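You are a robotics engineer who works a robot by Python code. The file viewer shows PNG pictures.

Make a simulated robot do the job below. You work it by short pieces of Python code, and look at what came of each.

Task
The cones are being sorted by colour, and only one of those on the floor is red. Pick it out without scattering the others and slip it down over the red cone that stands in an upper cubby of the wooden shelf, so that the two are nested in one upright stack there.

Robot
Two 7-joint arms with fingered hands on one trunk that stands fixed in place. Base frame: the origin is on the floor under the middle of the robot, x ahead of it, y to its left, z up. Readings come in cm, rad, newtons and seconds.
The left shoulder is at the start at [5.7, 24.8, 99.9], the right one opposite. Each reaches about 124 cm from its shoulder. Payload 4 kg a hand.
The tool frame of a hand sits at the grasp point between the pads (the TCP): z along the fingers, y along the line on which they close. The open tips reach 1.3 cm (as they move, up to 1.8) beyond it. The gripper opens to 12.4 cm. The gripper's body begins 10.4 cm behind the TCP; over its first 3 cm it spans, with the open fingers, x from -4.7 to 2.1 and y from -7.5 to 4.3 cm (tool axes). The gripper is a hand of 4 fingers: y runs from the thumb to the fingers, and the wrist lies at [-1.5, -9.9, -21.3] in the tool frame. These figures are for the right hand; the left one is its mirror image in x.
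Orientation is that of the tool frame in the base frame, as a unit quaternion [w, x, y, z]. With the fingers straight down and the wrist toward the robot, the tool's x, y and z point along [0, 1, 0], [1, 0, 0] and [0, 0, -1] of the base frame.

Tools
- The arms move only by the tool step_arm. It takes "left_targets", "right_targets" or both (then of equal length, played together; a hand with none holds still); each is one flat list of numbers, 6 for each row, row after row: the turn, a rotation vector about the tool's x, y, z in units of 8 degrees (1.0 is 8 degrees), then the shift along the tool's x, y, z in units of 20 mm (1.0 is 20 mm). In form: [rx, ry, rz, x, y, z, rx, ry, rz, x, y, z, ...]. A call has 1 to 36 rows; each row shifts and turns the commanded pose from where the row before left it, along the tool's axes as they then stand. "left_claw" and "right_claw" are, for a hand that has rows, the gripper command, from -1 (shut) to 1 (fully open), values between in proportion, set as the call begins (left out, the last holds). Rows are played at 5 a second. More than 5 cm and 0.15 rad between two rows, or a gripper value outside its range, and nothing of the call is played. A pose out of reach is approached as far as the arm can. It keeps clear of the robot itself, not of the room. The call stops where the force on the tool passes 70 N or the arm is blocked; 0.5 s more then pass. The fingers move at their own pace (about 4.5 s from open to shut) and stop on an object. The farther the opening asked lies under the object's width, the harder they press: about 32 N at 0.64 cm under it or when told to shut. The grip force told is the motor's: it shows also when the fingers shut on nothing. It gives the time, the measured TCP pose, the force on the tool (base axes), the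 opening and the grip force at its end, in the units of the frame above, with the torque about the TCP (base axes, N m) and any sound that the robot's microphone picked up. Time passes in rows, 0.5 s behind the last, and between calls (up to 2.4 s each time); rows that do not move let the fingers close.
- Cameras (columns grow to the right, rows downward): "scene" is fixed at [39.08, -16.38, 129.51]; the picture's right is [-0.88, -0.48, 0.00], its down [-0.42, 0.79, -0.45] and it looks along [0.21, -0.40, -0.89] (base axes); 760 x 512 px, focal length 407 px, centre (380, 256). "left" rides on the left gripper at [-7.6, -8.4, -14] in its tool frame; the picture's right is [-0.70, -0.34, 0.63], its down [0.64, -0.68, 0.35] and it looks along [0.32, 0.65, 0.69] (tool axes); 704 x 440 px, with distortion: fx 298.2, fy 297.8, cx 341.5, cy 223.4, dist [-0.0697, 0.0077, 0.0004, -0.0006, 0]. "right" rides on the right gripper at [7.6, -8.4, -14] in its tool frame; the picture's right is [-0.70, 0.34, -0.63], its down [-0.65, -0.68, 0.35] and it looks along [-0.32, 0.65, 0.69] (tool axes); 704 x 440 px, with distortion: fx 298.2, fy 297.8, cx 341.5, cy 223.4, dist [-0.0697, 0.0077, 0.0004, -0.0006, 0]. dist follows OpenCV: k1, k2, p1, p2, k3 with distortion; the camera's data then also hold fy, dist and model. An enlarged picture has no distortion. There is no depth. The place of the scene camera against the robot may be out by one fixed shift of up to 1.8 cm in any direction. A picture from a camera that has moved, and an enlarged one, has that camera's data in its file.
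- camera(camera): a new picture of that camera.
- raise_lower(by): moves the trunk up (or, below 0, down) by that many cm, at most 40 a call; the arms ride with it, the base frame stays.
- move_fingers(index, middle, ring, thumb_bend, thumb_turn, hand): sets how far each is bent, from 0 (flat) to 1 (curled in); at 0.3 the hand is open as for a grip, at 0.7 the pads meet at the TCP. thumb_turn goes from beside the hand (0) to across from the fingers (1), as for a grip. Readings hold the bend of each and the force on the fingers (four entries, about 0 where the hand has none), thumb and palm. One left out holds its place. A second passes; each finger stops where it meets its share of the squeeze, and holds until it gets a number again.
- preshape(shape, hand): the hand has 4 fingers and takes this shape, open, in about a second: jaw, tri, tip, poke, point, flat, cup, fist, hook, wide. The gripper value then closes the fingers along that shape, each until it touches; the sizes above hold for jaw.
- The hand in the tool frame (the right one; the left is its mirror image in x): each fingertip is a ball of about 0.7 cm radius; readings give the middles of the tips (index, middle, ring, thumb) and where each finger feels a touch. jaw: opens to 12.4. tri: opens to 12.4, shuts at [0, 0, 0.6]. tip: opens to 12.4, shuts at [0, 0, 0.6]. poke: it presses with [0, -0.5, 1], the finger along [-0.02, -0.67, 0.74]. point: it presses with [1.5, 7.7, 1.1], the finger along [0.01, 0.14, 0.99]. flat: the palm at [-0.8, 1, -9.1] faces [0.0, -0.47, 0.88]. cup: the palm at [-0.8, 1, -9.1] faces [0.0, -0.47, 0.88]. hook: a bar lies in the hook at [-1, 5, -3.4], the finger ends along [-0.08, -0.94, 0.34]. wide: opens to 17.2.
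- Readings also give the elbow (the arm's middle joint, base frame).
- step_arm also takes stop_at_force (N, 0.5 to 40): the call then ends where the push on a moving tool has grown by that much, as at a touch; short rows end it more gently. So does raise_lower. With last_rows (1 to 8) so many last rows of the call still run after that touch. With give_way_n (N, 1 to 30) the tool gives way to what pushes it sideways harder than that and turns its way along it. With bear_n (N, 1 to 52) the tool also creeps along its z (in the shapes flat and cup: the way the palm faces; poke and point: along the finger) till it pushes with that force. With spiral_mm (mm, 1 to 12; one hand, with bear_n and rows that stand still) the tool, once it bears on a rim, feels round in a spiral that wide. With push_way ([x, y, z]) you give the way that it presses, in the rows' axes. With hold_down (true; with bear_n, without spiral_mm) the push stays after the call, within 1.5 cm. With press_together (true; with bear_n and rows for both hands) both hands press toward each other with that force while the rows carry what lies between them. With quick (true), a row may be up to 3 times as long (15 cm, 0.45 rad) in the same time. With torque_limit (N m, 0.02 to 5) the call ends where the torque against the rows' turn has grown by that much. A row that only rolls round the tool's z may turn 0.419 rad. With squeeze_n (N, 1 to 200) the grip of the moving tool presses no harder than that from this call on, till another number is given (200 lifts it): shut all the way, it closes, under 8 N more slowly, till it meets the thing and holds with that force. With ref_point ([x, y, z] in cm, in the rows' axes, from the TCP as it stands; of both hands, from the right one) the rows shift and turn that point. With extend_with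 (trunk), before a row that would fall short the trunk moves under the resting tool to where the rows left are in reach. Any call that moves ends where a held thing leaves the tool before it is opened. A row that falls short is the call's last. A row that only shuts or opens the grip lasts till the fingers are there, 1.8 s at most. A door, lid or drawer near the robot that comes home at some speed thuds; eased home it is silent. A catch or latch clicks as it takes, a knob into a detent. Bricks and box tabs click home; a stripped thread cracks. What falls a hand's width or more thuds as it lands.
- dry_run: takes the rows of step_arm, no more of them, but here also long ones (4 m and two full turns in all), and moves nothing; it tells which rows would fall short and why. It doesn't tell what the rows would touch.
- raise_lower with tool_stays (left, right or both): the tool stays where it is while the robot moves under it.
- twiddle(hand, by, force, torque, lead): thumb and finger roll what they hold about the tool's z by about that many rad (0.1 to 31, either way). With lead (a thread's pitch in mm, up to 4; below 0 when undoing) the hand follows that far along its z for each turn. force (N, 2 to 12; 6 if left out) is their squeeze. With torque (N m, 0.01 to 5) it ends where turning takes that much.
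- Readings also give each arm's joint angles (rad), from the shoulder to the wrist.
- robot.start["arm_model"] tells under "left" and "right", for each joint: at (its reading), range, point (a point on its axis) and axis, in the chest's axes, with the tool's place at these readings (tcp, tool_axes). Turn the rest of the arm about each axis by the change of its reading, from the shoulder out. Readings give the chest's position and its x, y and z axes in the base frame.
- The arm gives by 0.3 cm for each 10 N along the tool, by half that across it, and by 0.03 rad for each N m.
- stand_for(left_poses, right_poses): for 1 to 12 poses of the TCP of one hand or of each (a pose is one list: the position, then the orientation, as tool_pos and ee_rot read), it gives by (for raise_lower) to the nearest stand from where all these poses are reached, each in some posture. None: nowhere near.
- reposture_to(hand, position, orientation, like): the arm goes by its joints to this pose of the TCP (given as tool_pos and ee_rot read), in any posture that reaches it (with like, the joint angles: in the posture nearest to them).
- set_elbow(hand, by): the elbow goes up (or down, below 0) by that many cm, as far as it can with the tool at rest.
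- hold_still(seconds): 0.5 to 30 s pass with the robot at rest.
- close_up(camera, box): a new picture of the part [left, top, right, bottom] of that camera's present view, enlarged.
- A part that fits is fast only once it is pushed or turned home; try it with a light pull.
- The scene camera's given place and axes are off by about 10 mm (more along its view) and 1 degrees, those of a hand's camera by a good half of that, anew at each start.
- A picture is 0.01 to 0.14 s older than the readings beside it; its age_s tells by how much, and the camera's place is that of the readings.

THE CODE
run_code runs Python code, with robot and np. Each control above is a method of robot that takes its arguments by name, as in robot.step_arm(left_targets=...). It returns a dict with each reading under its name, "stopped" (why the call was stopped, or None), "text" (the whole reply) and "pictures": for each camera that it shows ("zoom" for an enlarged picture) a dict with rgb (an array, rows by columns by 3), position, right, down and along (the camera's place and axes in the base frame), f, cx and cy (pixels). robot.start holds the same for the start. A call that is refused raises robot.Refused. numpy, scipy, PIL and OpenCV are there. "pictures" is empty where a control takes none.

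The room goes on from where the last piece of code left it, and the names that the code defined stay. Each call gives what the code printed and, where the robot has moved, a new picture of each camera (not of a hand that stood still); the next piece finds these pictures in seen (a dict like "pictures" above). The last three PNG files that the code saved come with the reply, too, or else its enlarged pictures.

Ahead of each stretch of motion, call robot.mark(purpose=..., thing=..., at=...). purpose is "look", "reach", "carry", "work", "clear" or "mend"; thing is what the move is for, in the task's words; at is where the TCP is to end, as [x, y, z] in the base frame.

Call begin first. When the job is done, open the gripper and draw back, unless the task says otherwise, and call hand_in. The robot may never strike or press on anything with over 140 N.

Request:
begin()

```text
The code runs in /workdir/runs/start0.
time_s: 0.0
left_tool_pos: [75.68, -4.62, 69.88]
left_ee_rot: [-0.002, 0.707, 0.708, 0.0]
left_ft_force: [0.5, -1.2, -0.3]
left_wrist_torque: [-0.02, 0.0, 0.0]
left_finger_gap: 12.35
left_grip_force: 0.0
left_shape: jaw
left_bend: [0.3, 0.3, 0.3, 0.3, 0.98]
left_finger forces: [0.0, 0.0, 0.0, 0.0, 0.1, 0.0]
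left_fingertips: [[-0.82, 6.89, 0.54], [0.89, 6.93, 0.54], [2.59, 6.97, 0.03], [0.01, -6.86, 0.15]]
left_joint angles: [0.922, 0.065, -0.642, 1.843, 0.082, -1.838, 0.665]
left_elbow: [41.22, 26.13, 61.92]
right_tool_pos: [47.43, -56.06, 74.63]
right_ee_rot: [-0.001, 0.707, 0.707, 0.0]
right_ft_force: [0.5, -0.1, 0.4]
right_wrist_torque: [0.02, -0.04, -0.03]
right_finger_gap: 12.37
right_grip_force: 0.0
right_shape: jaw
right_bend: [0.3, 0.3, 0.3, 0.3, 0.98]
right_finger forces: [0.0, 0.0, 0.0, 0.1, 0.0, 0.1]
right_fingertips: [[0.81, 6.87, 0.51], [-0.87, 6.94, 0.53], [-2.72, 7.01, 0.03], [0.02, -6.9, 0.05]]
right_joint angles: [0.548, 2.121, -0.77, 2.353, 1.035, -0.424, 0.988]
right_elbow: [0.24, -70.71, 124.38]
trunk travel left (down, up): [-16.8, 31.0]
chest position: [2.23, -0.37, 100.57]
chest axes: [[0.9729, 0.0011, -0.2311], [-0.0002, 1.0, 0.0039], [0.2311, -0.0038, 0.9729]]
at 0 s; pictures: scene, right, left
```

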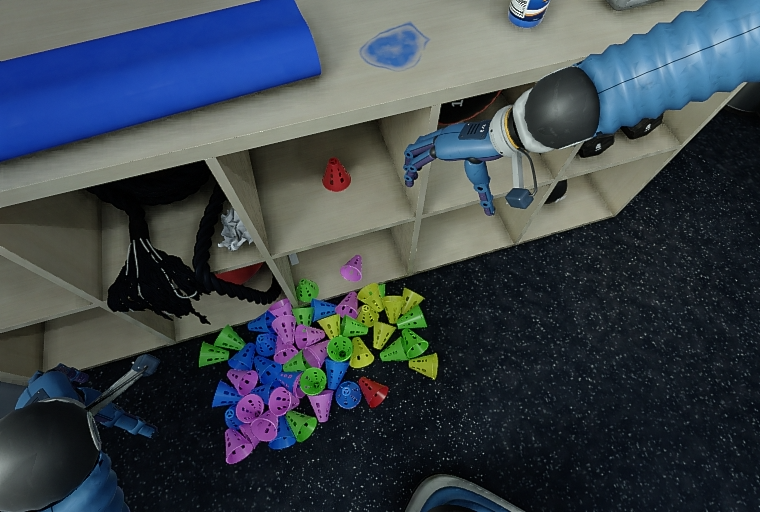

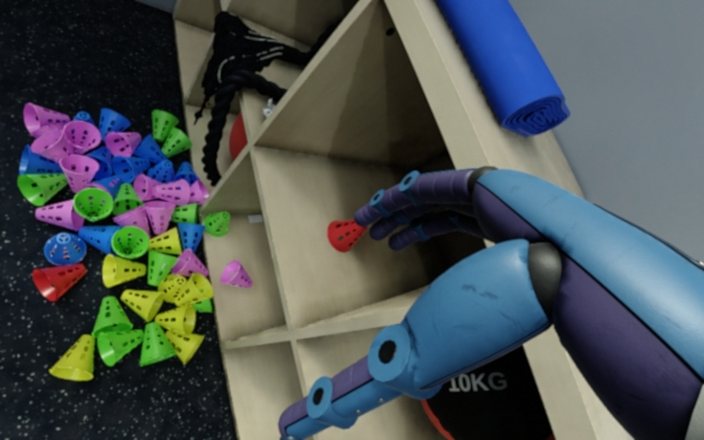

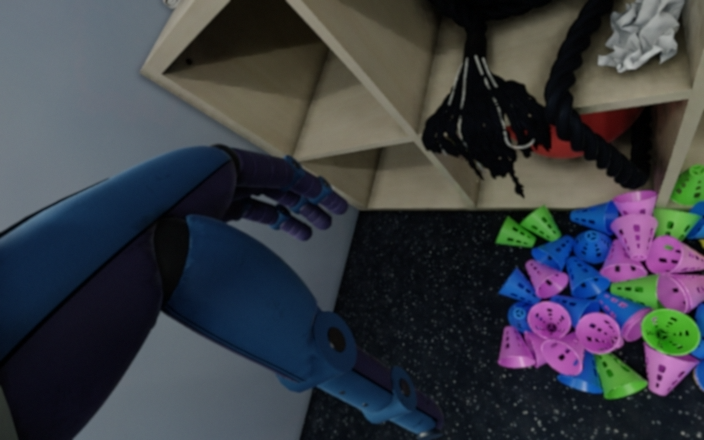

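```python
S=robot.start
print(S.keys())
for k,p in S['pictures'].items():
    print(k,{a:b for a,b in p.items() if a!='rgb'})
print(S['arm_model'])
z1=robot.close_up(camera='scene',box=[320,340,450,430])
z2=robot.close_up(camera='scene',box=[280,130,400,210])
z3=robot.close_up(camera='right',box=[10,220,150,320])
print(z1['text'])
for z in (z1,z2,z3):
    print({k:{a:b for a,b in p.items() if a!='rgb'} for k,p in z['pictures'].items()})
```

```text
dict_keys(['stopped', 'text', 'time_s', 'left_tool_pos', 'left_ee_rot', 'left_ft_force', 'left_wrist_torque', 'left_finger_gap', 'left_grip_force', 'left_shape', 'left_bend', 'left_finger forces', 'left_fingertips', 'left_joint angles', 'left_elbow', 'right_tool_pos', 'right_ee_rot', 'right_ft_force', 'right_wrist_torque', 'right_finger_gap', 'right_grip_force', 'right_shape', 'right_bend', 'right_finger forces', 'right_fingertips', 'right_joint angles', 'right_elbow', 'trunk travel left (down, up)', 'chest position', 'chest axes', 'pictures', 'arm_model'])
scene {'position': array([ 39.08, -16.38, 129.51]), 'right': array([-0.8796, -0.4758,  0.    ]), 'down': array([-0.425 ,  0.7857, -0.4495]), 'along': array([ 0.2139, -0.3954, -0.8933]), 'f': 406.8, 'cx': 380.0, 'cy': 256.0, 'age_s': 0.027}
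right {'position': array([ 39.22, -48.44,  88.7 ]), 'right': array([ 0.3386, -0.6965,  0.6326]), 'down': array([-0.6823, -0.6448, -0.3446]), 'along': array([ 0.6479, -0.3149, -0.6936]), 'f': 298.2, 'cx': 341.5, 'cy': 223.4, 'fy': 297.8, 'dist': array([-0.0697,  0.0077,  0.0004, -0.0006,  0.    ]), 'model': 'radial', 'age_s': 0.02}
left {'position': array([ 67.22, -12.26,  83.8 ]), 'right': array([-0.3378, -0.6968, -0.6328]), 'down': array([-0.6815,  0.6448, -0.3461]), 'along': array([ 0.6492,  0.3144, -0.6926]), 'f': 298.2, 'cx': 341.5, 'cy': 223.4, 'fy': 297.8, 'dist': array([-0.0697,  0.0077,  0.0004, -0.0006,  0.    ]), 'model': 'radial', 'age_s': 0.029}
{'left': {'at': [0.92241, 0.06423, -0.64176, 1.84272, 0.08273, -1.83766, 0.66427], 'range': [[-1.15192, 2.96706], [-0.40143, 2.56563], [-2.56563, 2.56563], [0.03491, 2.51327], [-2.86234, 2.86234], [-2.00713, 2.00713], [-3.00197, 3.00197]], 'point': [[3.57, 16.67, 0.06], [3.58, 25.2, 0.03], [16.03, 26.16, -9.32], [46.94, 26.2, -28.89], [54.52, 16.77, -18.75], [63.61, -2.48, 5.99], [67.85, -2.51, 2.5]], 'axis': [[-0.0009, -1.0, 0.0038], [0.6007, 0.0025, 0.7995], [-0.7979, -0.0612, 0.5997], [-0.3192, -0.8011, -0.5064], [-0.2783, 0.59, -0.758], [-0.3929, -0.79, -0.4707], [-0.772, 0.0053, 0.6355]], 'slides': [False, False, False, False, False, False, False], 'tcp': [78.23, -4.13, -12.41], 'tool_axes': [[0.0014, 1.0, -0.0067], [0.9722, 0.0003, 0.2341], [0.2341, -0.0069, -0.9722]]}, 'right': {'at': [0.54821, 2.12145, -0.77004, 2.3534, 1.03463, -0.42481, 0.98838], 'range': [[-1.15192, 2.96706], [-0.40143, 2.56563], [-2.56563, 2.56563], [0.03491, 2.51327], [-2.86234, 2.86234], [-2.00713, 2.00713], [-3.00197, 3.00197]], 'point': [[3.54, -15.88, 0.19], [3.53, -24.41, 0.22], [-0.76, -37.67, 7.22], [-7.41, -69.96, 23.09], [7.28, -67.88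, 17.68], [34.96, -56.77, 4.42], [39.2, -56.8, 0.92]], 'axis': [[-0.0009, -1.0, 0.0038], [-0.8513, -0.0012, -0.5247], [-0.2753, -0.8502, 0.4487], [0.272, 0.3788, 0.8846], [0.848, 0.3403, -0.4064], [0.53, -0.5464, 0.6484], [0.772, -0.0053, -0.6356]], 'slides': [False, False, False, False, False, False, False], 'tcp': [49.58, -55.42, -14.0], 'tool_axes': [[0.0014, 1.0, -0.0067], [0.9722, 0.0002, 0.2341], [0.2341, -0.0068, -0.9722]]}}
5.69 times; it has an f, cx and cy of its own
{'zoom': {'position': array([ 39.08, -16.38, 129.51]), 'right': array([-0.8796, -0.4758,  0.    ]), 'down': array([-0.425 ,  0.7857, -0.4495]), 'along': array([ 0.2139, -0.3954, -0.8933]), 'f': 2314.2, 'cx': 351.6, 'cy': -477.9, 'age_s': 0.027}}
{'zoom': {'position': array([ 39.08, -16.38, 129.51]), 'right': array([-0.8796, -0.4758,  0.    ]), 'down': array([-0.425 ,  0.7857, -0.4495]), 'along': array([ 0.2139, -0.3954, -0.8933]), 'f': 2576.3, 'cx': 633.3, 'cy': 800.7, 'age_s': 0.027}}
{'zoom': {'position': array([ 39.22, -48.44,  88.7 ]), 'right': array([ 0.3386, -0.6965,  0.6326]), 'down': array([-0.6823, -0.6448, -0.3446]), 'along': array([ 0.6479, -0.3149, -0.6936]), 'f': 1195.6, 'cx': 1477.3, 'cy': 15.7, 'age_s': 0.02}}
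at 0 s; pictures: 002_zoom.png, 003_zoom.png, 004_zoom.png
```

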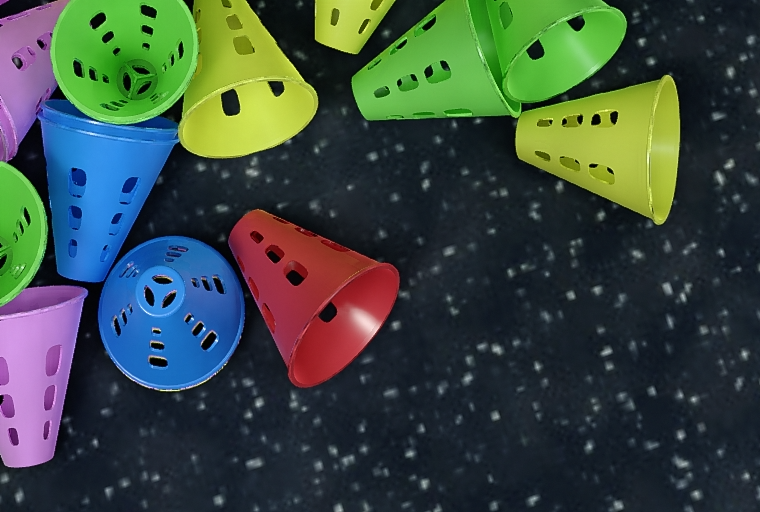

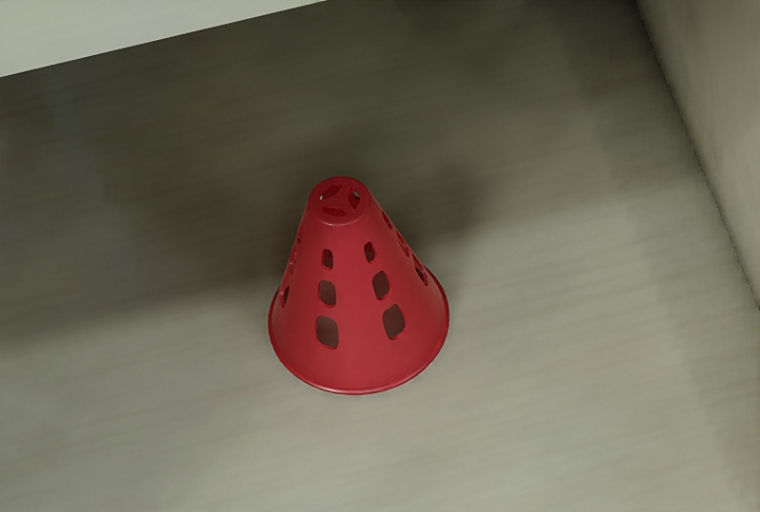

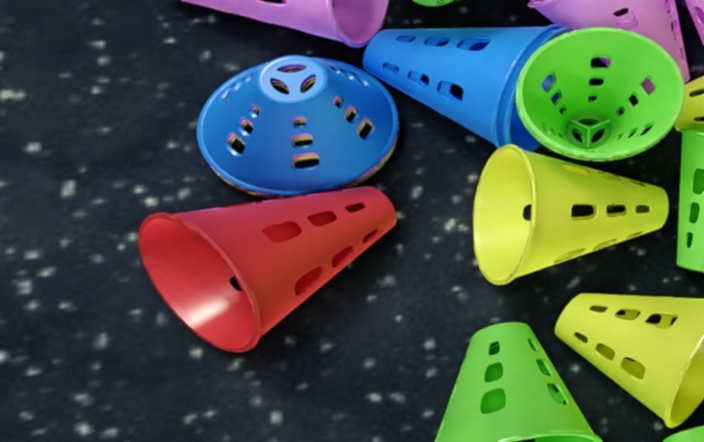

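```python
import cv2
from PIL import Image
from scipy.spatial.transform import Rotation as Rot
from scipy.optimize import least_squares
def ray(p,u,v):
    if 'dist' in p and p.get('dist') is not None:
        K=np.array([[p['f'],0,p['cx']],[0,p.get('fy',p['f']),p['cy']],[0,0,1.]])
        x,y=cv2.undistortPoints(np.array([[[u,v]]],float),K,np.array(p['dist'],float))[0,0]
    else:
        x=(u-p['cx'])/p['f'];y=(v-p['cy'])/p.get('fy',p['f'])
    d=x*p['right']+y*p['down']+p['along']
    return np.array(p['position'],float),d/np.linalg.norm(d)
def proj(p,X):
    X=np.atleast_2d(X)-p['position']
    z=X@p['along'];x=X@p['right']/z;y=X@p['down']/z
    if 'dist' in p and p.get('dist') is not None:
        k1,k2,p1,p2,k3=p['dist'];r2=x*x+y*y;s=1+k1*r2+k2*r2*r2+k3*r2**3
        x,y=x*s+2*p1*x*y+p2*(r2+2*x*x),y*s+p1*(r2+2*y*y)+2*p2*x*y
    return np.stack([p['f']*x+p['cx'],p.get('fy',p['f'])*y+p['cy']],1)
def onz(p,u,v,z):
    o,d=ray(p,u,v);return o+d*(z-o[2])/d[2]
def tri(*obs):
    A=np.zeros((3,3));b=np.zeros(3);R=[]
    for p,u,v in obs:
        o,d=ray(p,u,v);M=np.eye(3)-np.outer(d,d);A+=M;b+=M@o;R.append((o,M))
    X=np.linalg.solve(A,b)
    return X.round(2),[round(float(np.linalg.norm(M@(X-o))),2) for o,M in R]
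sc=S['pictures']['scene'];rc=S['pictures']['right'];lc=S['pictures']['left']
Z1,Z2,Z3=[z['pictures']['zoom'] for z in (z1,z2,z3)]
print('blue top',tri((Z1,160,291),(Z3,293,78)))
print('red base centre',tri((Z1,344,325),(Z3,199,282)))
print('red tip',tri((Z1,245,226),(Z3,386,205)))
print('blue base', onz(Z1,99,313,1),onz(Z1,245,313,1))
Z4=robot.close_up(camera='right',box=[290,195,410,275])['pictures']['zoom']
Z5=robot.close_up(camera='scene',box=[190,80,480,310])['pictures']['zoom']
Z6=robot.close_up(camera='right',box=[200,0,704,440])['pictures']['zoom']
```

```text
blue top (array([ 56.19, -27.55,   6.81]), [0.02, 0.02])
red base centre (array([ 47.43, -31.18,   1.37]), [0.12, 0.12])
red tip (array([ 55.  , -33.52,  -1.76]), [0.03, 0.03])
blue base [ 59.29238739 -25.5795182    1.        ] [ 52.48061341 -29.26419539   1.        ]
at 0 s; pictures: 005_zoom.png, 006_zoom.png, 007_zoom.png
```

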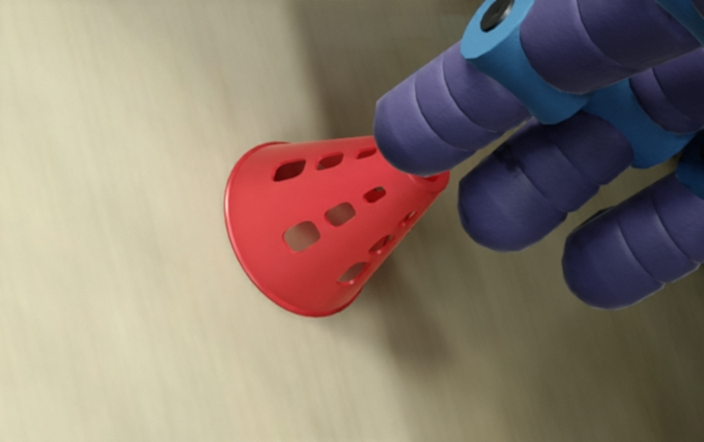

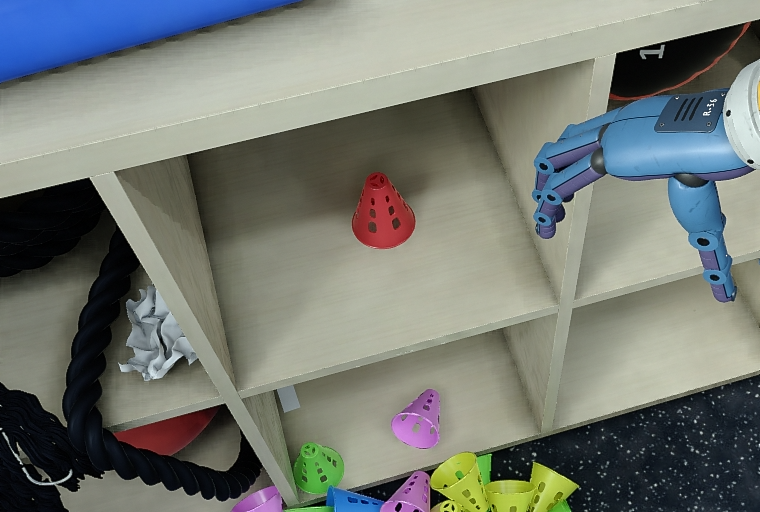

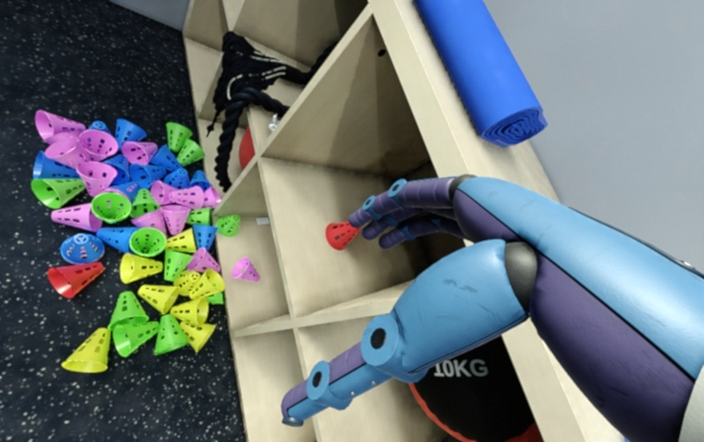

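```python
def zoom(cam,box): return robot.close_up(camera=cam,box=[int(b) for b in box])['pictures']['zoom']
def zc(cam,u,v,w=60):
    W,H=(760,512) if cam=='scene' else (704,440)
    h=w*H/W
    l=min(max(u-w,0),W-2*w);t=min(max(v-h,0),H-2*h)
    return zoom(cam,[l,t,l+2*w,t+2*h])
def save(name,ims,cols=2):
    ims=[i['rgb'] if isinstance(i,dict) else i for i in ims]
    H=max(i.shape[0] for i in ims);W=max(i.shape[1] for i in ims)
    rows=(len(ims)+cols-1)//cols
    out=np.zeros((rows*H,min(cols,len(ims))*W,3),np.uint8)
    for k,i in enumerate(ims):
        r,c=divmod(k,cols);out[r*H:r*H+i.shape[0],c*W:c*W+i.shape[1]]=i
    Image.fromarray(out).save(name)
for nm,a,b in [('FL',(238,391),(261,156)),('FR',(558,305),(297,317)),('TL',(115,172),(373,14)),('BR',(542,431),(230,333))]:
    print(nm,tri((Z5,*a),(Z6,*b)))
print('cone base',tri((Z2,359,322),(Z4,295,230)))
A1=zoom('scene',[185,260,445,470]);A2=zoom('right',[0,90,300,390]);A3=zoom('left',[480,150,704,410])
save('a1.png',[A1]);save('a2.png',[A2]);save('a3.png',[A3])
```

```text
FL (array([ 85.34, -44.16,  38.31]), [0.41, 0.41])
FR (array([ 58.94, -72.76,  36.57]), [0.46, 0.46])
TL (array([ 85.05, -43.74,  76.34]), [0.59, 0.59])
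BR (array([ 58.07, -72.92,  -2.04]), [0.55, 0.55])
cone base (array([ 83.18, -72.52,  37.48]), [0.33, 0.33])
at 0 s; pictures: a1.png, a2.png, a3.png
```

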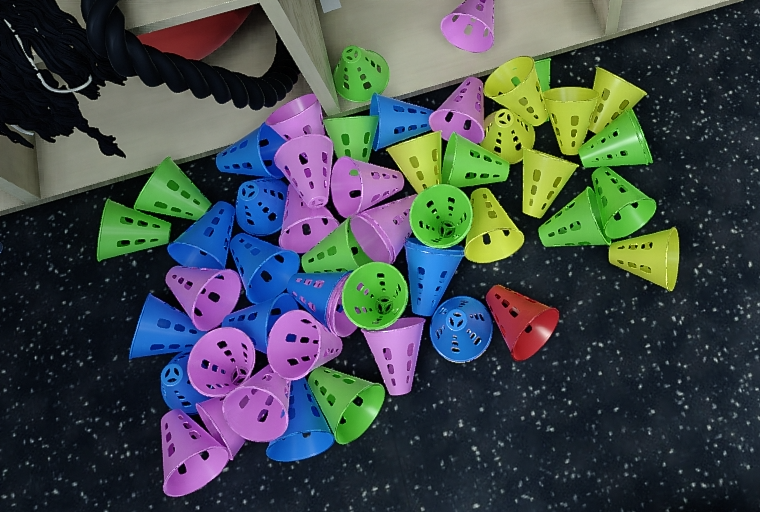

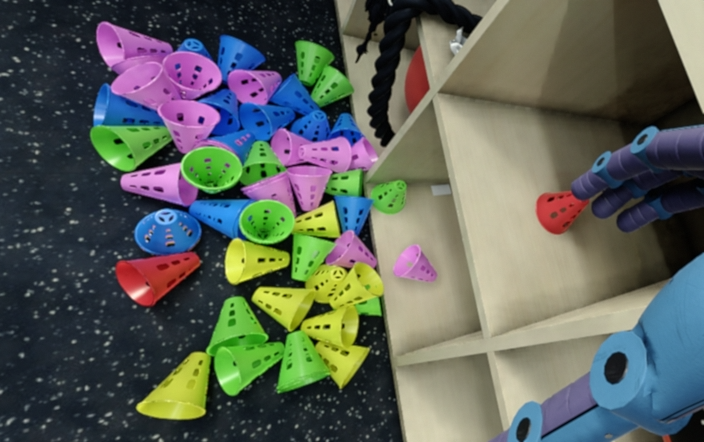

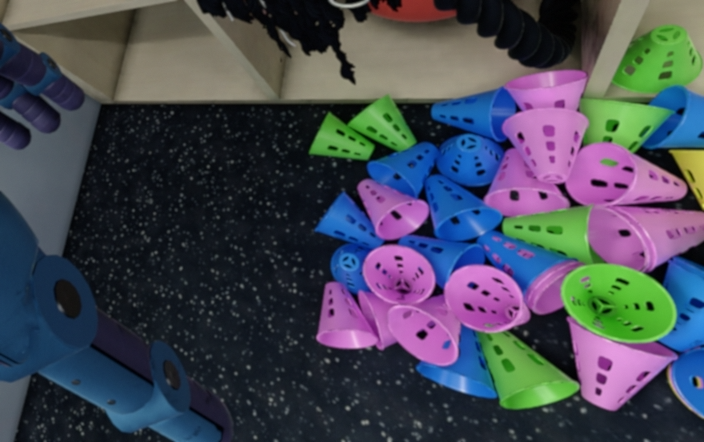

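```python
def ortho(p,x0,x1,y0,y1,z=0,res=0.1):
    xs=np.arange(x0,x1,res);ys=np.arange(y0,y1,res)
    X,Y=np.meshgrid(xs,ys)
    uv=proj(p,np.stack([X.ravel(),Y.ravel(),np.full(X.size,z)],1)).astype(np.float32)
    return cv2.remap(p['rgb'],uv[:,0].reshape(X.shape),uv[:,1].reshape(X.shape),cv2.INTER_LINEAR)
cams={'scene':sc,'right':rc,'left':lc}
def patch(cam,c,half,z=0,res=0.1,base=None):
    p=(base or cams)[cam]
    W,H=(760,512) if cam=='scene' else (704,440)
    uv=proj(p,[[c[0]+a*half,c[1]+b*half,z] for a in(-1,1) for b in (-1,1)])
    l,t=np.maximum(uv.min(0)-5,0);r,b=np.minimum(uv.max(0)+5,[W,H])
    if r-l<20 or b-t<20: return None
    Z=zoom(cam,[l,t,r,b])
    return ortho(Z,c[0]-half,c[0]+half,c[1]-half,c[1]+half,z,res)
def g(im):
    a=cv2.cvtColor(im,cv2.COLOR_RGB2GRAY).astype(np.float32)
    return cv2.GaussianBlur(a,(0,0),1.5)-cv2.GaussianBlur(a,(0,0),10)
floor=[];ims=[]
for c in [(42,-38),(44,-20),(43,-62),(48,-70),(36,-75),(38,-55),(55,-6),(65,2),(85,0),(95,-8),(105,-8),(50,-14),(30,-90),(75,2)]:
    a=patch('scene',c,8)
    for cam in ('right','left'):
        uv=proj(cams[cam],[[c[0],c[1],0]])[0]
        X=np.array([c[0],c[1],0])-cams[cam]['position']
        if not(15<uv[0]<690 and 15<uv[1]<425): continue
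        b=patch(cam,c,4)
        if a is None or b is None: continue
        m=cv2.matchTemplate(g(a),g(b),cv2.TM_CCOEFF_NORMED)
        _,s,_,loc=cv2.minMaxLoc(m)
        d=(np.array(loc)-40)*0.1
        print(c,cam,round(s,2),d)
        floor.append((c,cam,s,d));ims+= [a,b]
save('f.png',ims,8)
F1=zoom('scene',[395,130,525,220]);F2=zoom('scene',[30,350,170,450])
save('f1.png',[F1]);save('f2.png',[F2])
```

```text
(42, -38) right 0.91 [0.4 0.7]
(43, -62) right 0.72 [0.4 0.2]
(48, -70) right 0.79 [0.7 0.4]
(38, -55) right 0.64 [0.5 0.5]
(65, 2) left 0.96 [-0.2 -0.3]
(85, 0) right 0.4 [-3.4  3.7]
(85, 0) left 0.79 [0. 0.]
(95, -8) right 0.69 [-1.5 -0.6]
(95, -8) left 0.64 [0.2 1.2]
(105, -8) right 0.95 [0.4 1.3]
(105, -8) left 0.96 [-0.1  0.4]
(75, 2) right 0.6 [0.1 0.7]
(75, 2) left 0.64 [0.1 0.1]
at 0 s; pictures: f.png, f1.png, f2.png
```

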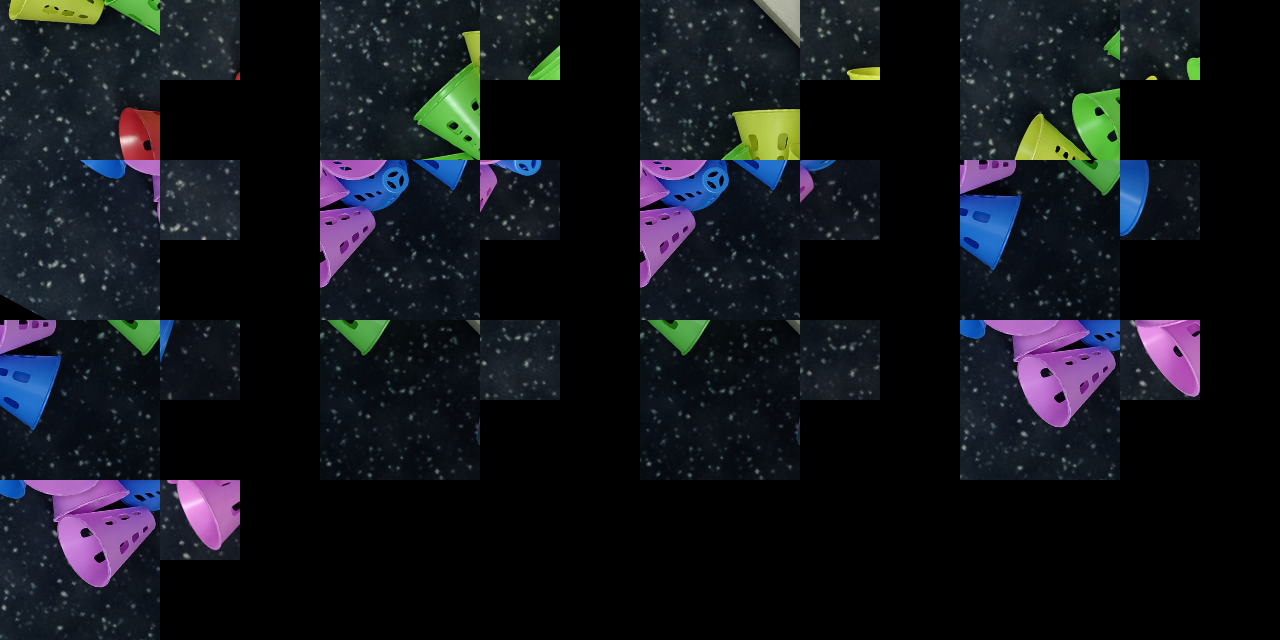

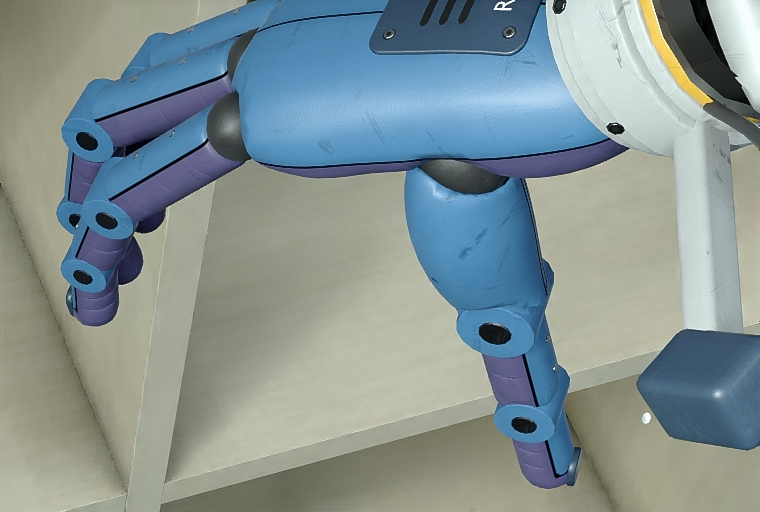

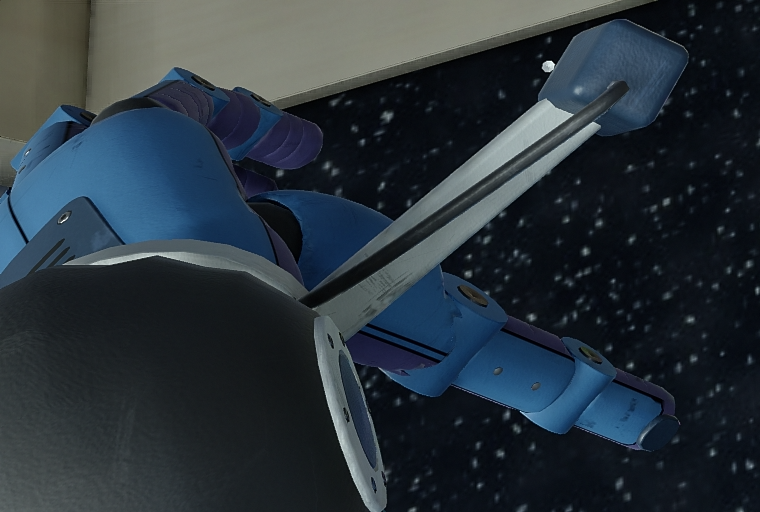

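```python
def RQ(q): return Rot.from_quat([q[1],q[2],q[3],q[0]]).as_matrix()
def QR(R):
    q=Rot.from_matrix(R).as_quat();return [float(q[3]),float(q[0]),float(q[1]),float(q[2])]
def tips(r,h): return np.array(r[h+'_tool_pos'])+np.array(r[h+'_fingertips'])@RQ(r[h+'_ee_rot']).T
TR=tips(S,'right');TL=tips(S,'left')
print(proj(F1,TR),proj(F2,TL),proj(Z4,TR))
print(proj(F1,rc['position']),proj(F2,lc['position']))
T1=zc('right',295,420,45);T2=zc('left',325,215,45);T3=zc('left',425,415,45)
print(proj(T1,TR[3]),proj(T2,TL),proj(T3,TL[3]))
save('t.png',[T1,T2,T3])
cs=[]
for X in ([85.34,-44.16,38.31],[58.94,-72.76,36.57],[85.05,-43.74,76.34],[58.07,-72.92,-2.04]):
    for cam in ('scene','right'):
        cs.append(zc(cam,*proj(cams[cam],X)[0],45))
save('c1.png',cs[:4]);save('c2.png',cs[4:])
```

```text
[[ 98.42214048 305.47682088]
 [121.47124112 264.60507193]
 [148.01271856 209.40566769]
 [550.83038488 464.56138809]] [[272.56896472 127.73526022]
 [224.35898869 182.3263311 ]
 [162.20272881 235.15594938]
 [613.21547629 405.66033929]] [[ 350.60303247   91.86797131]
 [ 434.67506784  168.97019975]
 [ 549.2623097   238.33514655]
 [ -95.71794572 1269.76250511]]
[[637.16025853 391.76411108]] [[583.39019854  63.25494599]]
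[[181.40984253 278.06833226]] [[ 398.73399883  181.43357506]
 [ 278.36668089  293.10306993]
 [ 127.20304497  382.53665337]
 [1008.64795342 1809.59074183]] [[223.71215096 228.51830025]]
at 0 s; pictures: t.png, c1.png, c2.png
```

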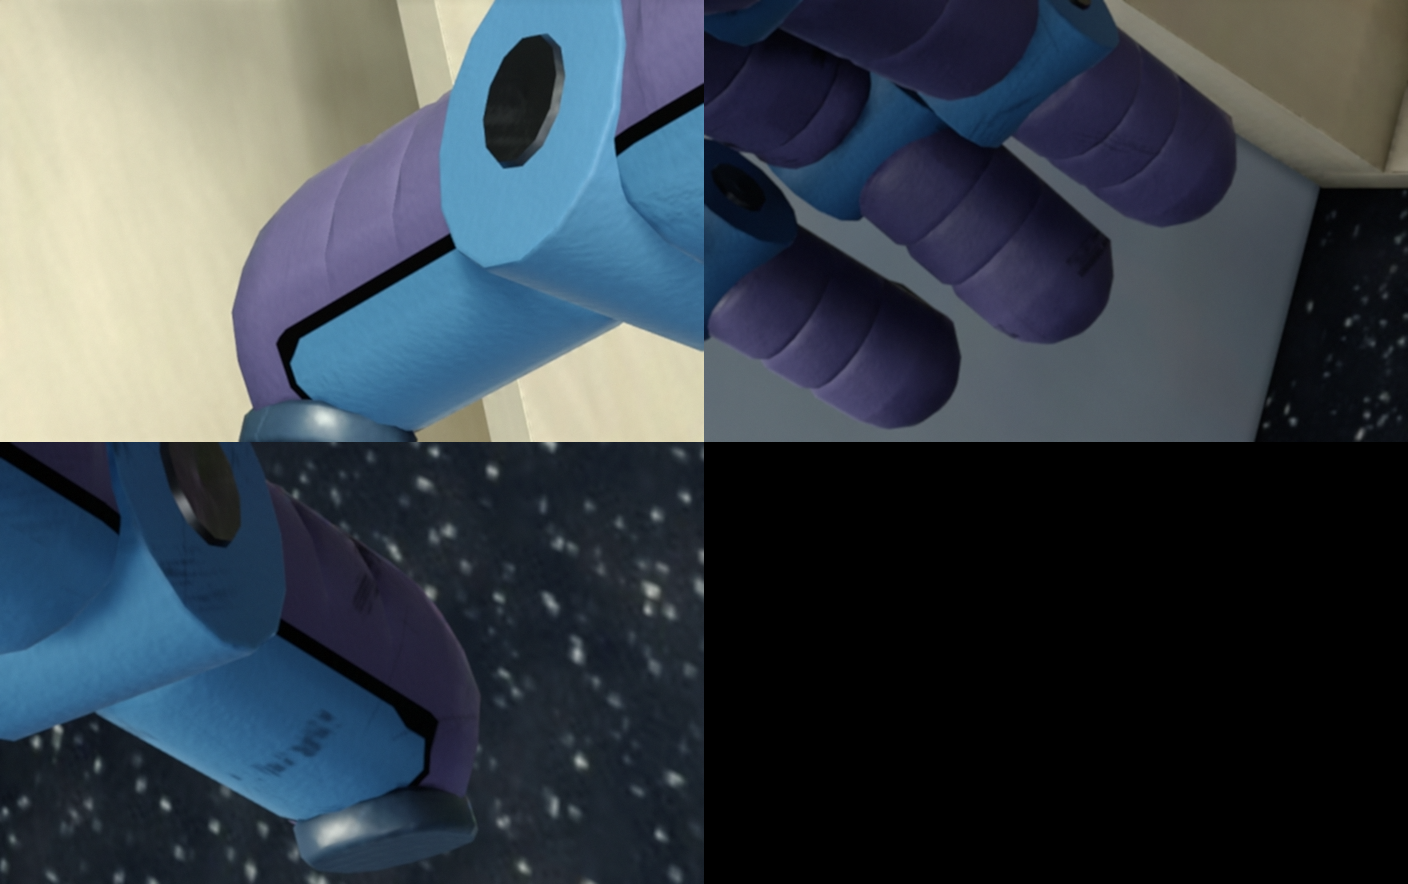

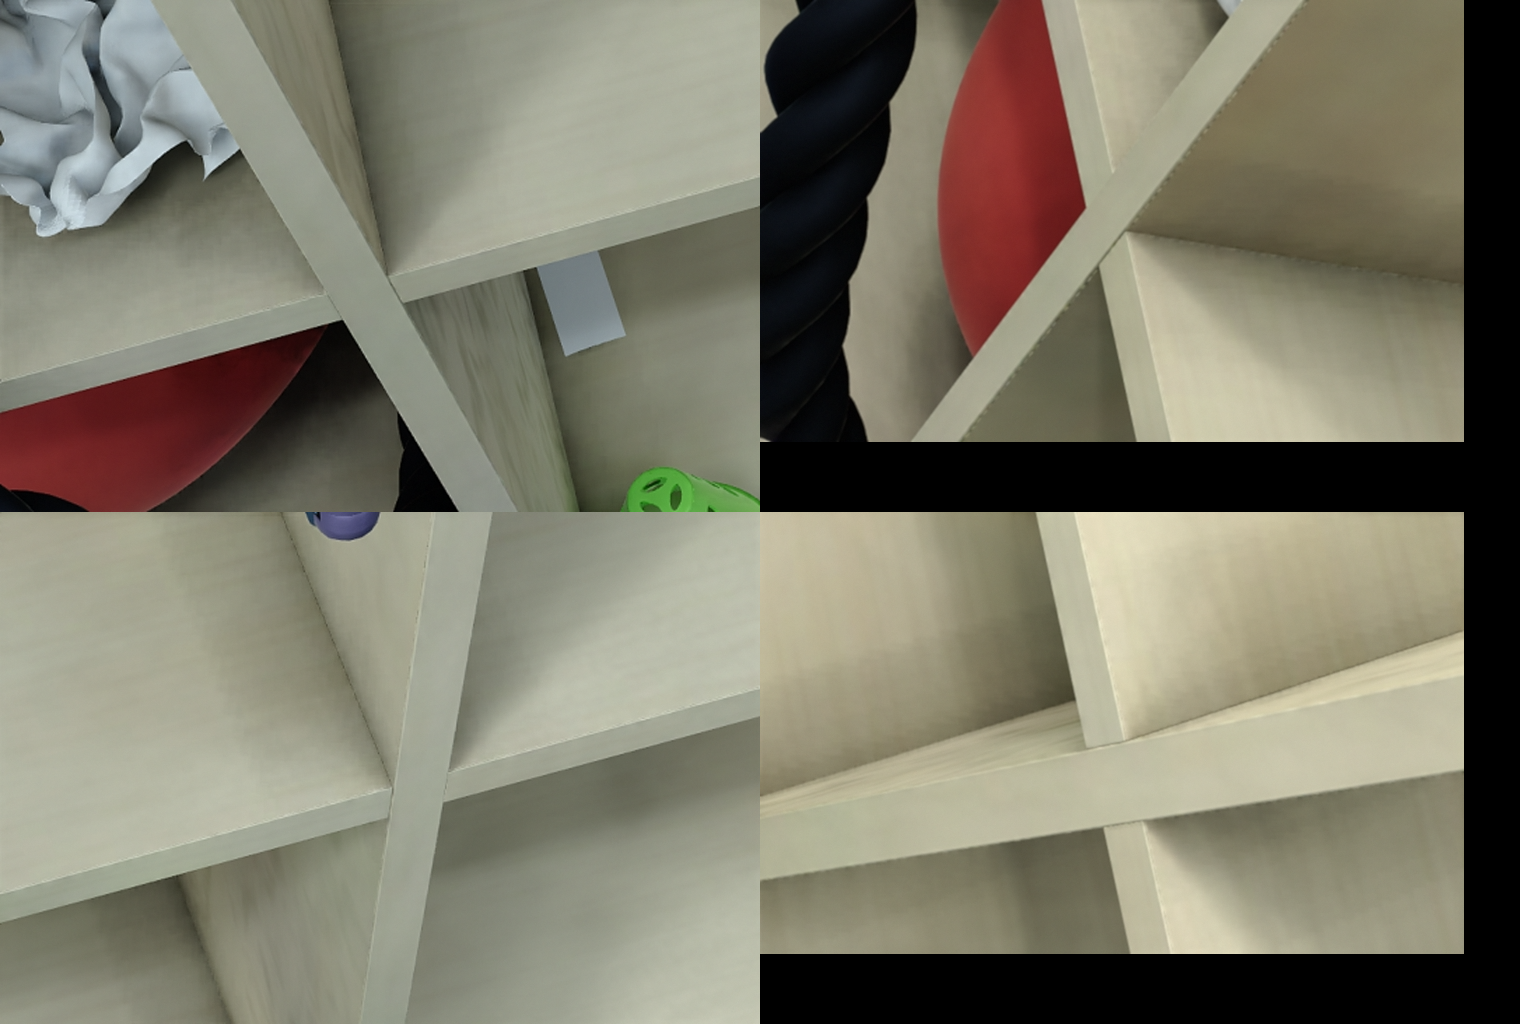

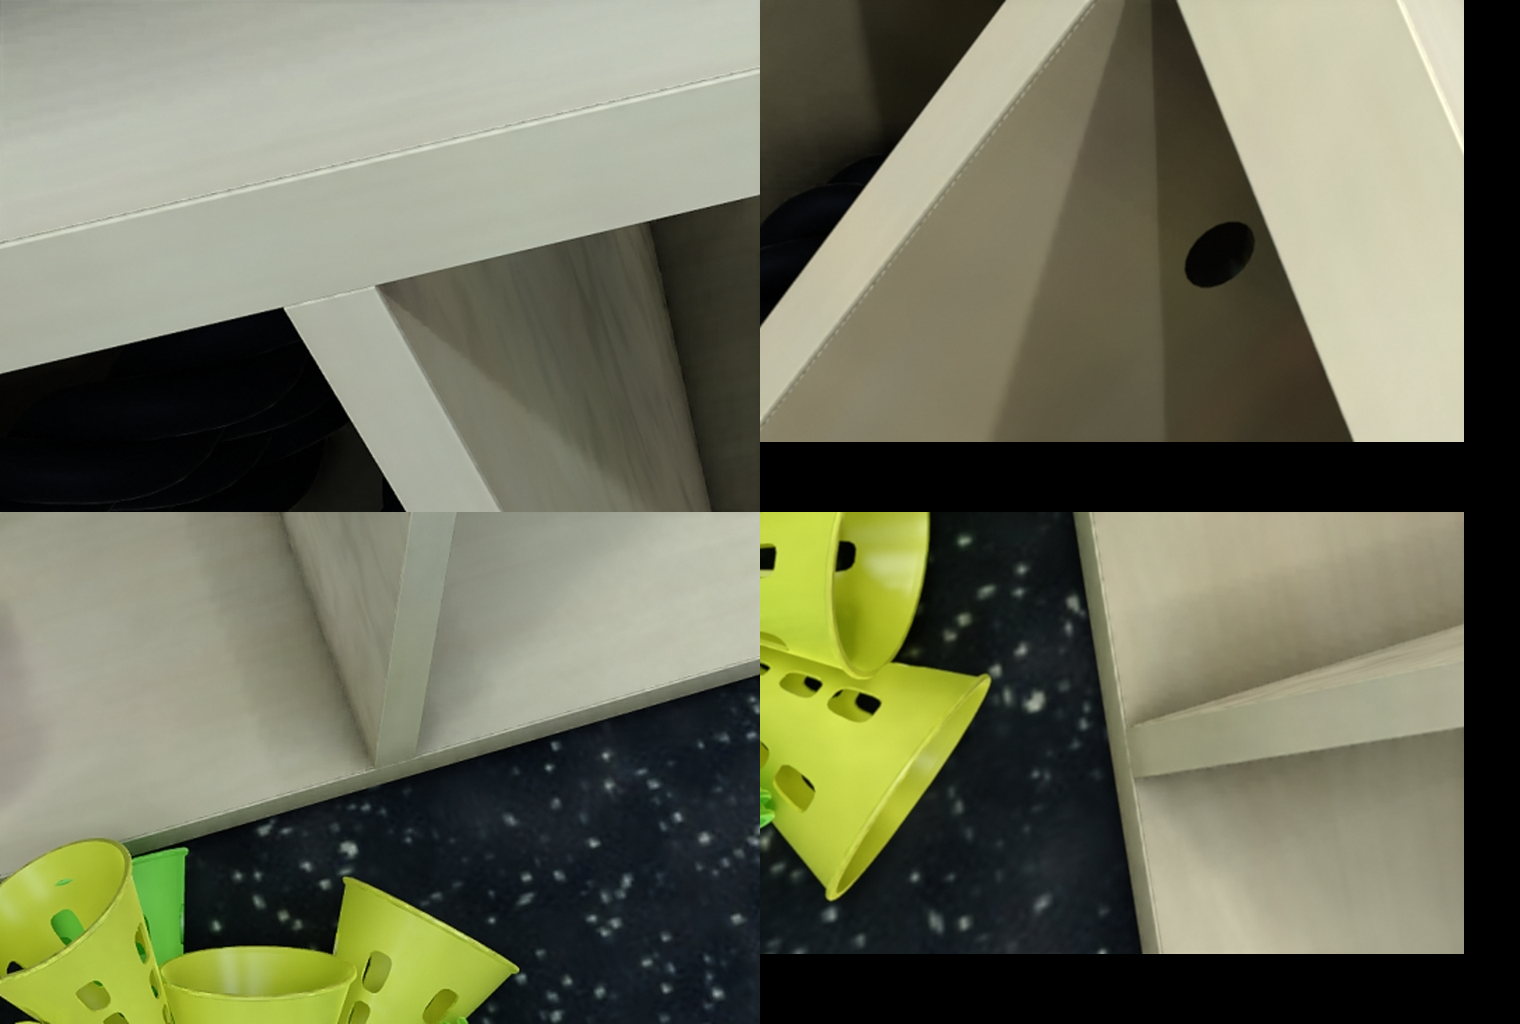

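```python
def corr(p,c):
    A=np.stack([p['right'],p['down'],p['along']],1)
    u,_,vt=np.linalg.svd(A);A=u@vt
    B=A@Rot.from_rotvec(c[:3]).as_matrix()
    q=dict(p);q['position']=p['position']+A@c[3:6];q['right'],q['down'],q['along']=B.T
    return q
# tracks: name -> (obs list, constraint)
tracks={}
def add(n,obs,X=None,z=None,s=None): tracks[n]=dict(obs=obs,X=X,z=z,s=s)
for i,(c,cam,s,d) in enumerate(floor):
    if s>0.7 or (c,cam) in [((38,-55),'right'),((75,2),'left'),((75,2),'right')]:
        add('fl%d'%i,[('scene',sc,*proj(sc,[c[0]+d[0],c[1]+d[1],0])[0],0.3),(cam,cams[cam],*proj(cams[cam],[c[0],c[1],0])[0],0.3)],z=0)
add('sp',[('scene',cs[6],348,849-512,2),('right',cs[7],1035-760,701-512,2)],z=0)
add('FL',[('scene',cs[0],390,276,2),('right',cs[1],1127-760,231,2)])
add('FR',[('scene',cs[2],392,787-512,2),('right',cs[3],1125-760,740-512,2)])
add('FR2',[('scene',cs[2],448,772-512,2),('right',cs[3],1143-760,820-512,3)])
add('TL',[('scene',cs[4],375,286,2),('right',Z6,373,14,1.5)])
add('BR',[('scene',cs[6],375,767-512,2),('right',cs[7],1127-760,727-512,2)])
add('blue',[('scene',Z1,160,291,2),('right',Z3,293,78,2)])
add('green',[('scene',A1,353,54,1),('right',A2,402,186,1.5),('left',A3,667,34,1)])
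add('blue2',[('scene',A1,249,193,1),('left',A3,469,143,1)])
add('blue3',[('scene',A1,173,375,1),('left',A3,349,261,1),('right',A2,191,45,1.5)])
add('ri',[('scene',F1,97,304,3),('right',Z4,421,127,4)],X=TR[0],s=0.07)
add('rm',[('scene',F1,121,263,4),('right',Z4,507,203,4)],X=TR[1],s=0.07)
add('rr',[('right',Z4,611,261,4)],X=TR[2],s=0.07)
add('rt',[('scene',F1,545,464,3),('right',T1,335,322,12)],X=TR[3],s=0.07)
add('li',[('scene',F2,296,143,3),('left',T2,1168-704,160,5)],X=TL[0],s=0.07)
add('lm',[('left',T2,1043-704,274,5)],X=TL[1],s=0.07)
add('lr',[('left',T2,890-704,360,5)],X=TL[2],s=0.07)
add('lt',[('scene',F2,645,415,4),('left',T3,375,735-442,14)],X=TL[3],s=0.07)
CN=['scene','right','left']
def BA():
    names=list(tracks)
    x0=[np.zeros(18)]
    for n in names:
        t=tracks[n]
        x0.append(t['X'] if t['X'] is not None else tri(*[(p,u,v) for _,p,u,v,_ in t['obs']])[0])
    def res(x,show=False):
        C=x[:18].reshape(3,6);P=dict(zip(names,x[18:].reshape(-1,3)));r=[]
        r+=list(C[0]/[.011,.011,.011,1,1,1.3])
        for k in (1,2): r+=list(C[k]/[.006,.006,.006,.4,.4,.5])
        for n in names:
            t=tracks[n];e=[]
            for cam,p,u,v,s in t['obs']:
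                e+=list((proj(corr(p,C[CN.index(cam)]),P[n])[0]-[u,v])/s)
            if t['X'] is not None: e+=list((P[n]-t['X'])/t['s'])
            if t['z'] is not None: e.append((P[n][2]-t['z'])/0.1)
            if show: print(n,P[n].round(2),np.round(e,1))
            r+=e
        r.append((P['FL'][2]-P['FR'][2])/0.15);r+=list((P['FL'][:2]-P['TL'][:2])/0.3);r+=list((P['FR'][:2]-P['BR'][:2])/0.3)
        return np.array(r)
    sol=least_squares(res,np.concatenate(x0),loss='soft_l1',x_scale='jac')
    res(sol.x,True)
    return dict(zip(CN,sol.x[:18].reshape(3,6))),dict(zip(names,sol.x[18:].reshape(-1,3)))
np.set_printoptions(suppress=True,precision=3,linewidth=150)
CC,PP=BA();print(CC)
```

```text
fl0 [ 42.38 -36.37  -0.03] [ 0.5 -1.5 -0.5 -0.5 -0.3]
fl1 [ 43.28 -60.42   0.02] [-2.6  1.7  0.6  1.   0.2]
fl2 [ 48.29 -68.36   0.01] [-0.1  1.5  0.7  0.1  0.1]
fl3 [ 38.33 -53.37   0.  ] [-0.5 -0.1 -0.1  0.3  0. ]
fl4 [65.48  2.87 -0.02] [-2.5  0.   0.7  0.2 -0.2]
fl6 [85.52  0.9   0.01] [ 0.3  0.9  0.  -0.8  0.1]
fl9 [105.98  -6.14  -0.04] [ 0.7 -0.3 -0.1 -1.7 -0.4]
fl10 [105.46  -7.     0.  ] [ 0.3 -0.  -0.2 -0.   0. ]
fl11 [75.62  3.71  0.02] [0.2 0.7 0.5 0.  0.2]
fl12 [75.53  2.97  0.01] [ 1.9 -0.3 -1.1 -0.   0.1]
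sp [ 57.23 -67.18  -0.01] [ 0.7 -0.4 -0.3 -0.6 -0.1]
FL [ 84.49 -43.29  39.46] [-0.1 -0.3 -0.3 -0. ]
FR [ 57.67 -70.16  39.47] [-0.2  0.1  0.1  0.2]
FR2 [ 56.33 -71.36  39.66] [-0. -0. -0.  0.]
TL [ 84.59 -43.23  76.82] [ 0.1 -0.1 -0.3 -0.1]
BR [ 57.66 -70.17   1.83] [-0.1 -0.2 -0.1  0.1]
blue [ 56.09 -26.52   8.69] [-0.2 -0.1 -0.1  0.1]
green [ 85.04 -49.31   8.63] [-0.2  0.1 -0.8  0.6  0.  -0.3]
blue2 [ 86.88 -27.71   7.51] [-0.1 -0.6 -0.   0.7]
blue3 [82.4  -5.87  7.18] [-0.6  0.1  0.4  0.8  1.5  0.1]
ri [ 54.3  -55.28  74.12] [ 0.   0.3 -0.1 -0.2  0.  -0.5  0.2]
rm [ 54.36 -56.99  74.12] [-0.2 -0.1 -0.7 -0.2 -0.1 -0.8  0.4]
rr [ 54.47 -58.73  74.59] [0.2 0.6 0.5 0.7 0. ]
rt [ 40.53 -56.    74.56] [ 1.  -0.3  0.5 -0.3 -0.   0.6 -0.4]
li [82.57 -5.41 69.32] [ 0.   0.1  0.2 -0.2 -0.   0.3  0.1]
lm [82.61 -3.71 69.33] [ 0.1 -0.   0.   0.1  0.1]
lr [82.67 -2.05 69.84] [-0.1  0.4  0.4 -0.5  0.1]
lt [68.75 -4.65 69.73] [-0.6 -0.  -0.5 -0.3 -1.  -0.4 -0.3]
{'scene': array([-0.012,  0.   ,  0.01 , -0.09 , -0.859, -0.352]), 'right': array([ 0.006,  0.   ,  0.009, -0.936, -0.317, -0.267]), 'left': array([-0.002, -0.002,  0.   , -0.626,  0.135,  0.729])}
at 0 s; pictures: none, as the robot has not moved
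```

```python
def redmask(p):
    a=p['rgb'].astype(float)
    m=((a[...,0]>1.6*a[...,1])&(a[...,0]>1.45*a[...,2])&(a[...,0]>55)).astype(np.uint8)
    m=cv2.morphologyEx(m,cv2.MORPH_OPEN,np.ones((3,3)))
    n,l,st,_=cv2.connectedComponentsWithStats(m)
    return (l==1+np.argmax(st[1:,4])).astype(np.uint8)
def outline(p,keep=None):
    c=max(cv2.findContours(redmask(p),cv2.RETR_EXTERNAL,cv2.CHAIN_APPROX_NONE)[0],key=len)
    h=cv2.convexHull(c)
    c=c[:,0].astype(float)
    c=np.array([q for q in c if cv2.pointPolygonTest(h,tuple(q),True)<4])
    if keep is not None: c=c[keep(c)]
    return c[::3]
def frame(a):
    a=a/np.linalg.norm(a);t=np.array([0,1.,0]) if abs(a[1])<0.8 else np.array([1.,0,0])
    u=np.cross(a,t);u/=np.linalg.norm(u);return u,np.cross(a,u),a
def ring(c,a,r,n=72):
    u,v,a=frame(a);t=np.linspace(0,2*np.pi,n,endpoint=False)
    return c+r*(np.outer(np.cos(t),u)+np.outer(np.sin(t),v))
def sd(poly,pts):
    h=cv2.convexHull(poly.astype(np.float32),returnPoints=False)[:,0];P=poly[h];Q=np.roll(P,-1,0)
    n=np.stack([(Q-P)[:,1],-(Q-P)[:,0]],1);n/=np.linalg.norm(n,axis=1)[:,None]+1e-12
    if ((P.mean(0)-P)*n).sum(1).mean()>0:n=-n
    return ((pts[:,None]-P[None])*n[None]).sum(2).max(1)
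def coneres(p,pts,B,a,Rb,Rt,H):
    body=proj(p,np.vstack([ring(B,a,Rb-0.12),ring(B+a*H,a,Rt)]))
    lip=proj(p,np.vstack([ring(B,a,Rb),ring(B+a*0.15,a,Rb)]))
    return np.minimum(sd(body,pts),sd(lip,pts))
def draw(p,B,a,Rb,Rt,H,pts=None,im=None,col=(0,255,0)):
    im=p['rgb'].copy() if im is None else im
    for r in (ring(B,a,Rb),ring(B+a*H,a,Rt)):
        cv2.polylines(im,[(proj(p,r)*16).astype(np.int32)],True,col,1,cv2.LINE_AA,4)
    if pts is not None:
        for q in pts: cv2.circle(im,(int(q[0]),int(q[1])),1,(255,255,0),-1)
    return im
def ax(az,el): return np.array([np.cos(az)*np.cos(el),np.sin(az)*np.cos(el),np.sin(el)])
c1,c2,c3,c4=corr(Z1,CC['scene']),corr(Z2,CC['scene']),corr(Z3,CC['right']),corr(Z4,CC['right'])
o1,o2,o3=outline(c1),outline(c2),outline(c3);o4=outline(c4,lambda c:~((c[:,0]>368)&(c[:,1]<182)))
UP=np.array([0,0,1.])
def rs(x):
    a=ax(x[3],x[4]);d=x[8:11]
    return np.concatenate([coneres(c1,o1,x[:3],a,*d),coneres(c3,o3,x[:3],a,*d),coneres(c2,o2,x[5:8],UP,*d),coneres(c4,o4,x[5:8],UP,*d)])
sol=least_squares(rs,[47.5,-30.3,3.6,-0.3,-0.33,82,-70,39.5,3.8,1.2,7.5],loss='soft_l1')
x=sol.x;print(x,np.degrees(x[3:5]),np.std(sol.fun))
B0=x[:3].copy();A0=ax(x[3],x[4]);TB=x[5:8].copy();DIM=x[8:11].copy()
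print('tip',B0+A0*DIM[2],'half angle',np.degrees(np.arctan((DIM[0]-.12-DIM[1])/DIM[2])))
save('fit.png',[draw(c1,B0,A0,*DIM,o1),draw(c3,B0,A0,*DIM,o3),draw(c2,TB,UP,*DIM,o2),draw(c4,TB,UP,*DIM,o4)])
nin=np.array([.7071,-.7071,0]);tl=np.array([.7071,.7071,0])
print('depth',(TB-PP['FL'])@nin,'from left wall',(PP['FL']-TB)@tl,'from right wall',(TB-PP['FR'])@tl)
```

```text
[ 47.418 -30.004   3.139  -0.291  -0.329  81.819 -70.73   39.462   3.89    1.245   8.003] [-16.694 -18.841] 0.8784462875008492
tip [ 54.673 -32.18    0.554] half angle 17.512211588403286
depth 17.514130763179615 from left wall 21.297996532534416 from right wall 16.666753201814686
at 0 s; pictures: fit.png
```

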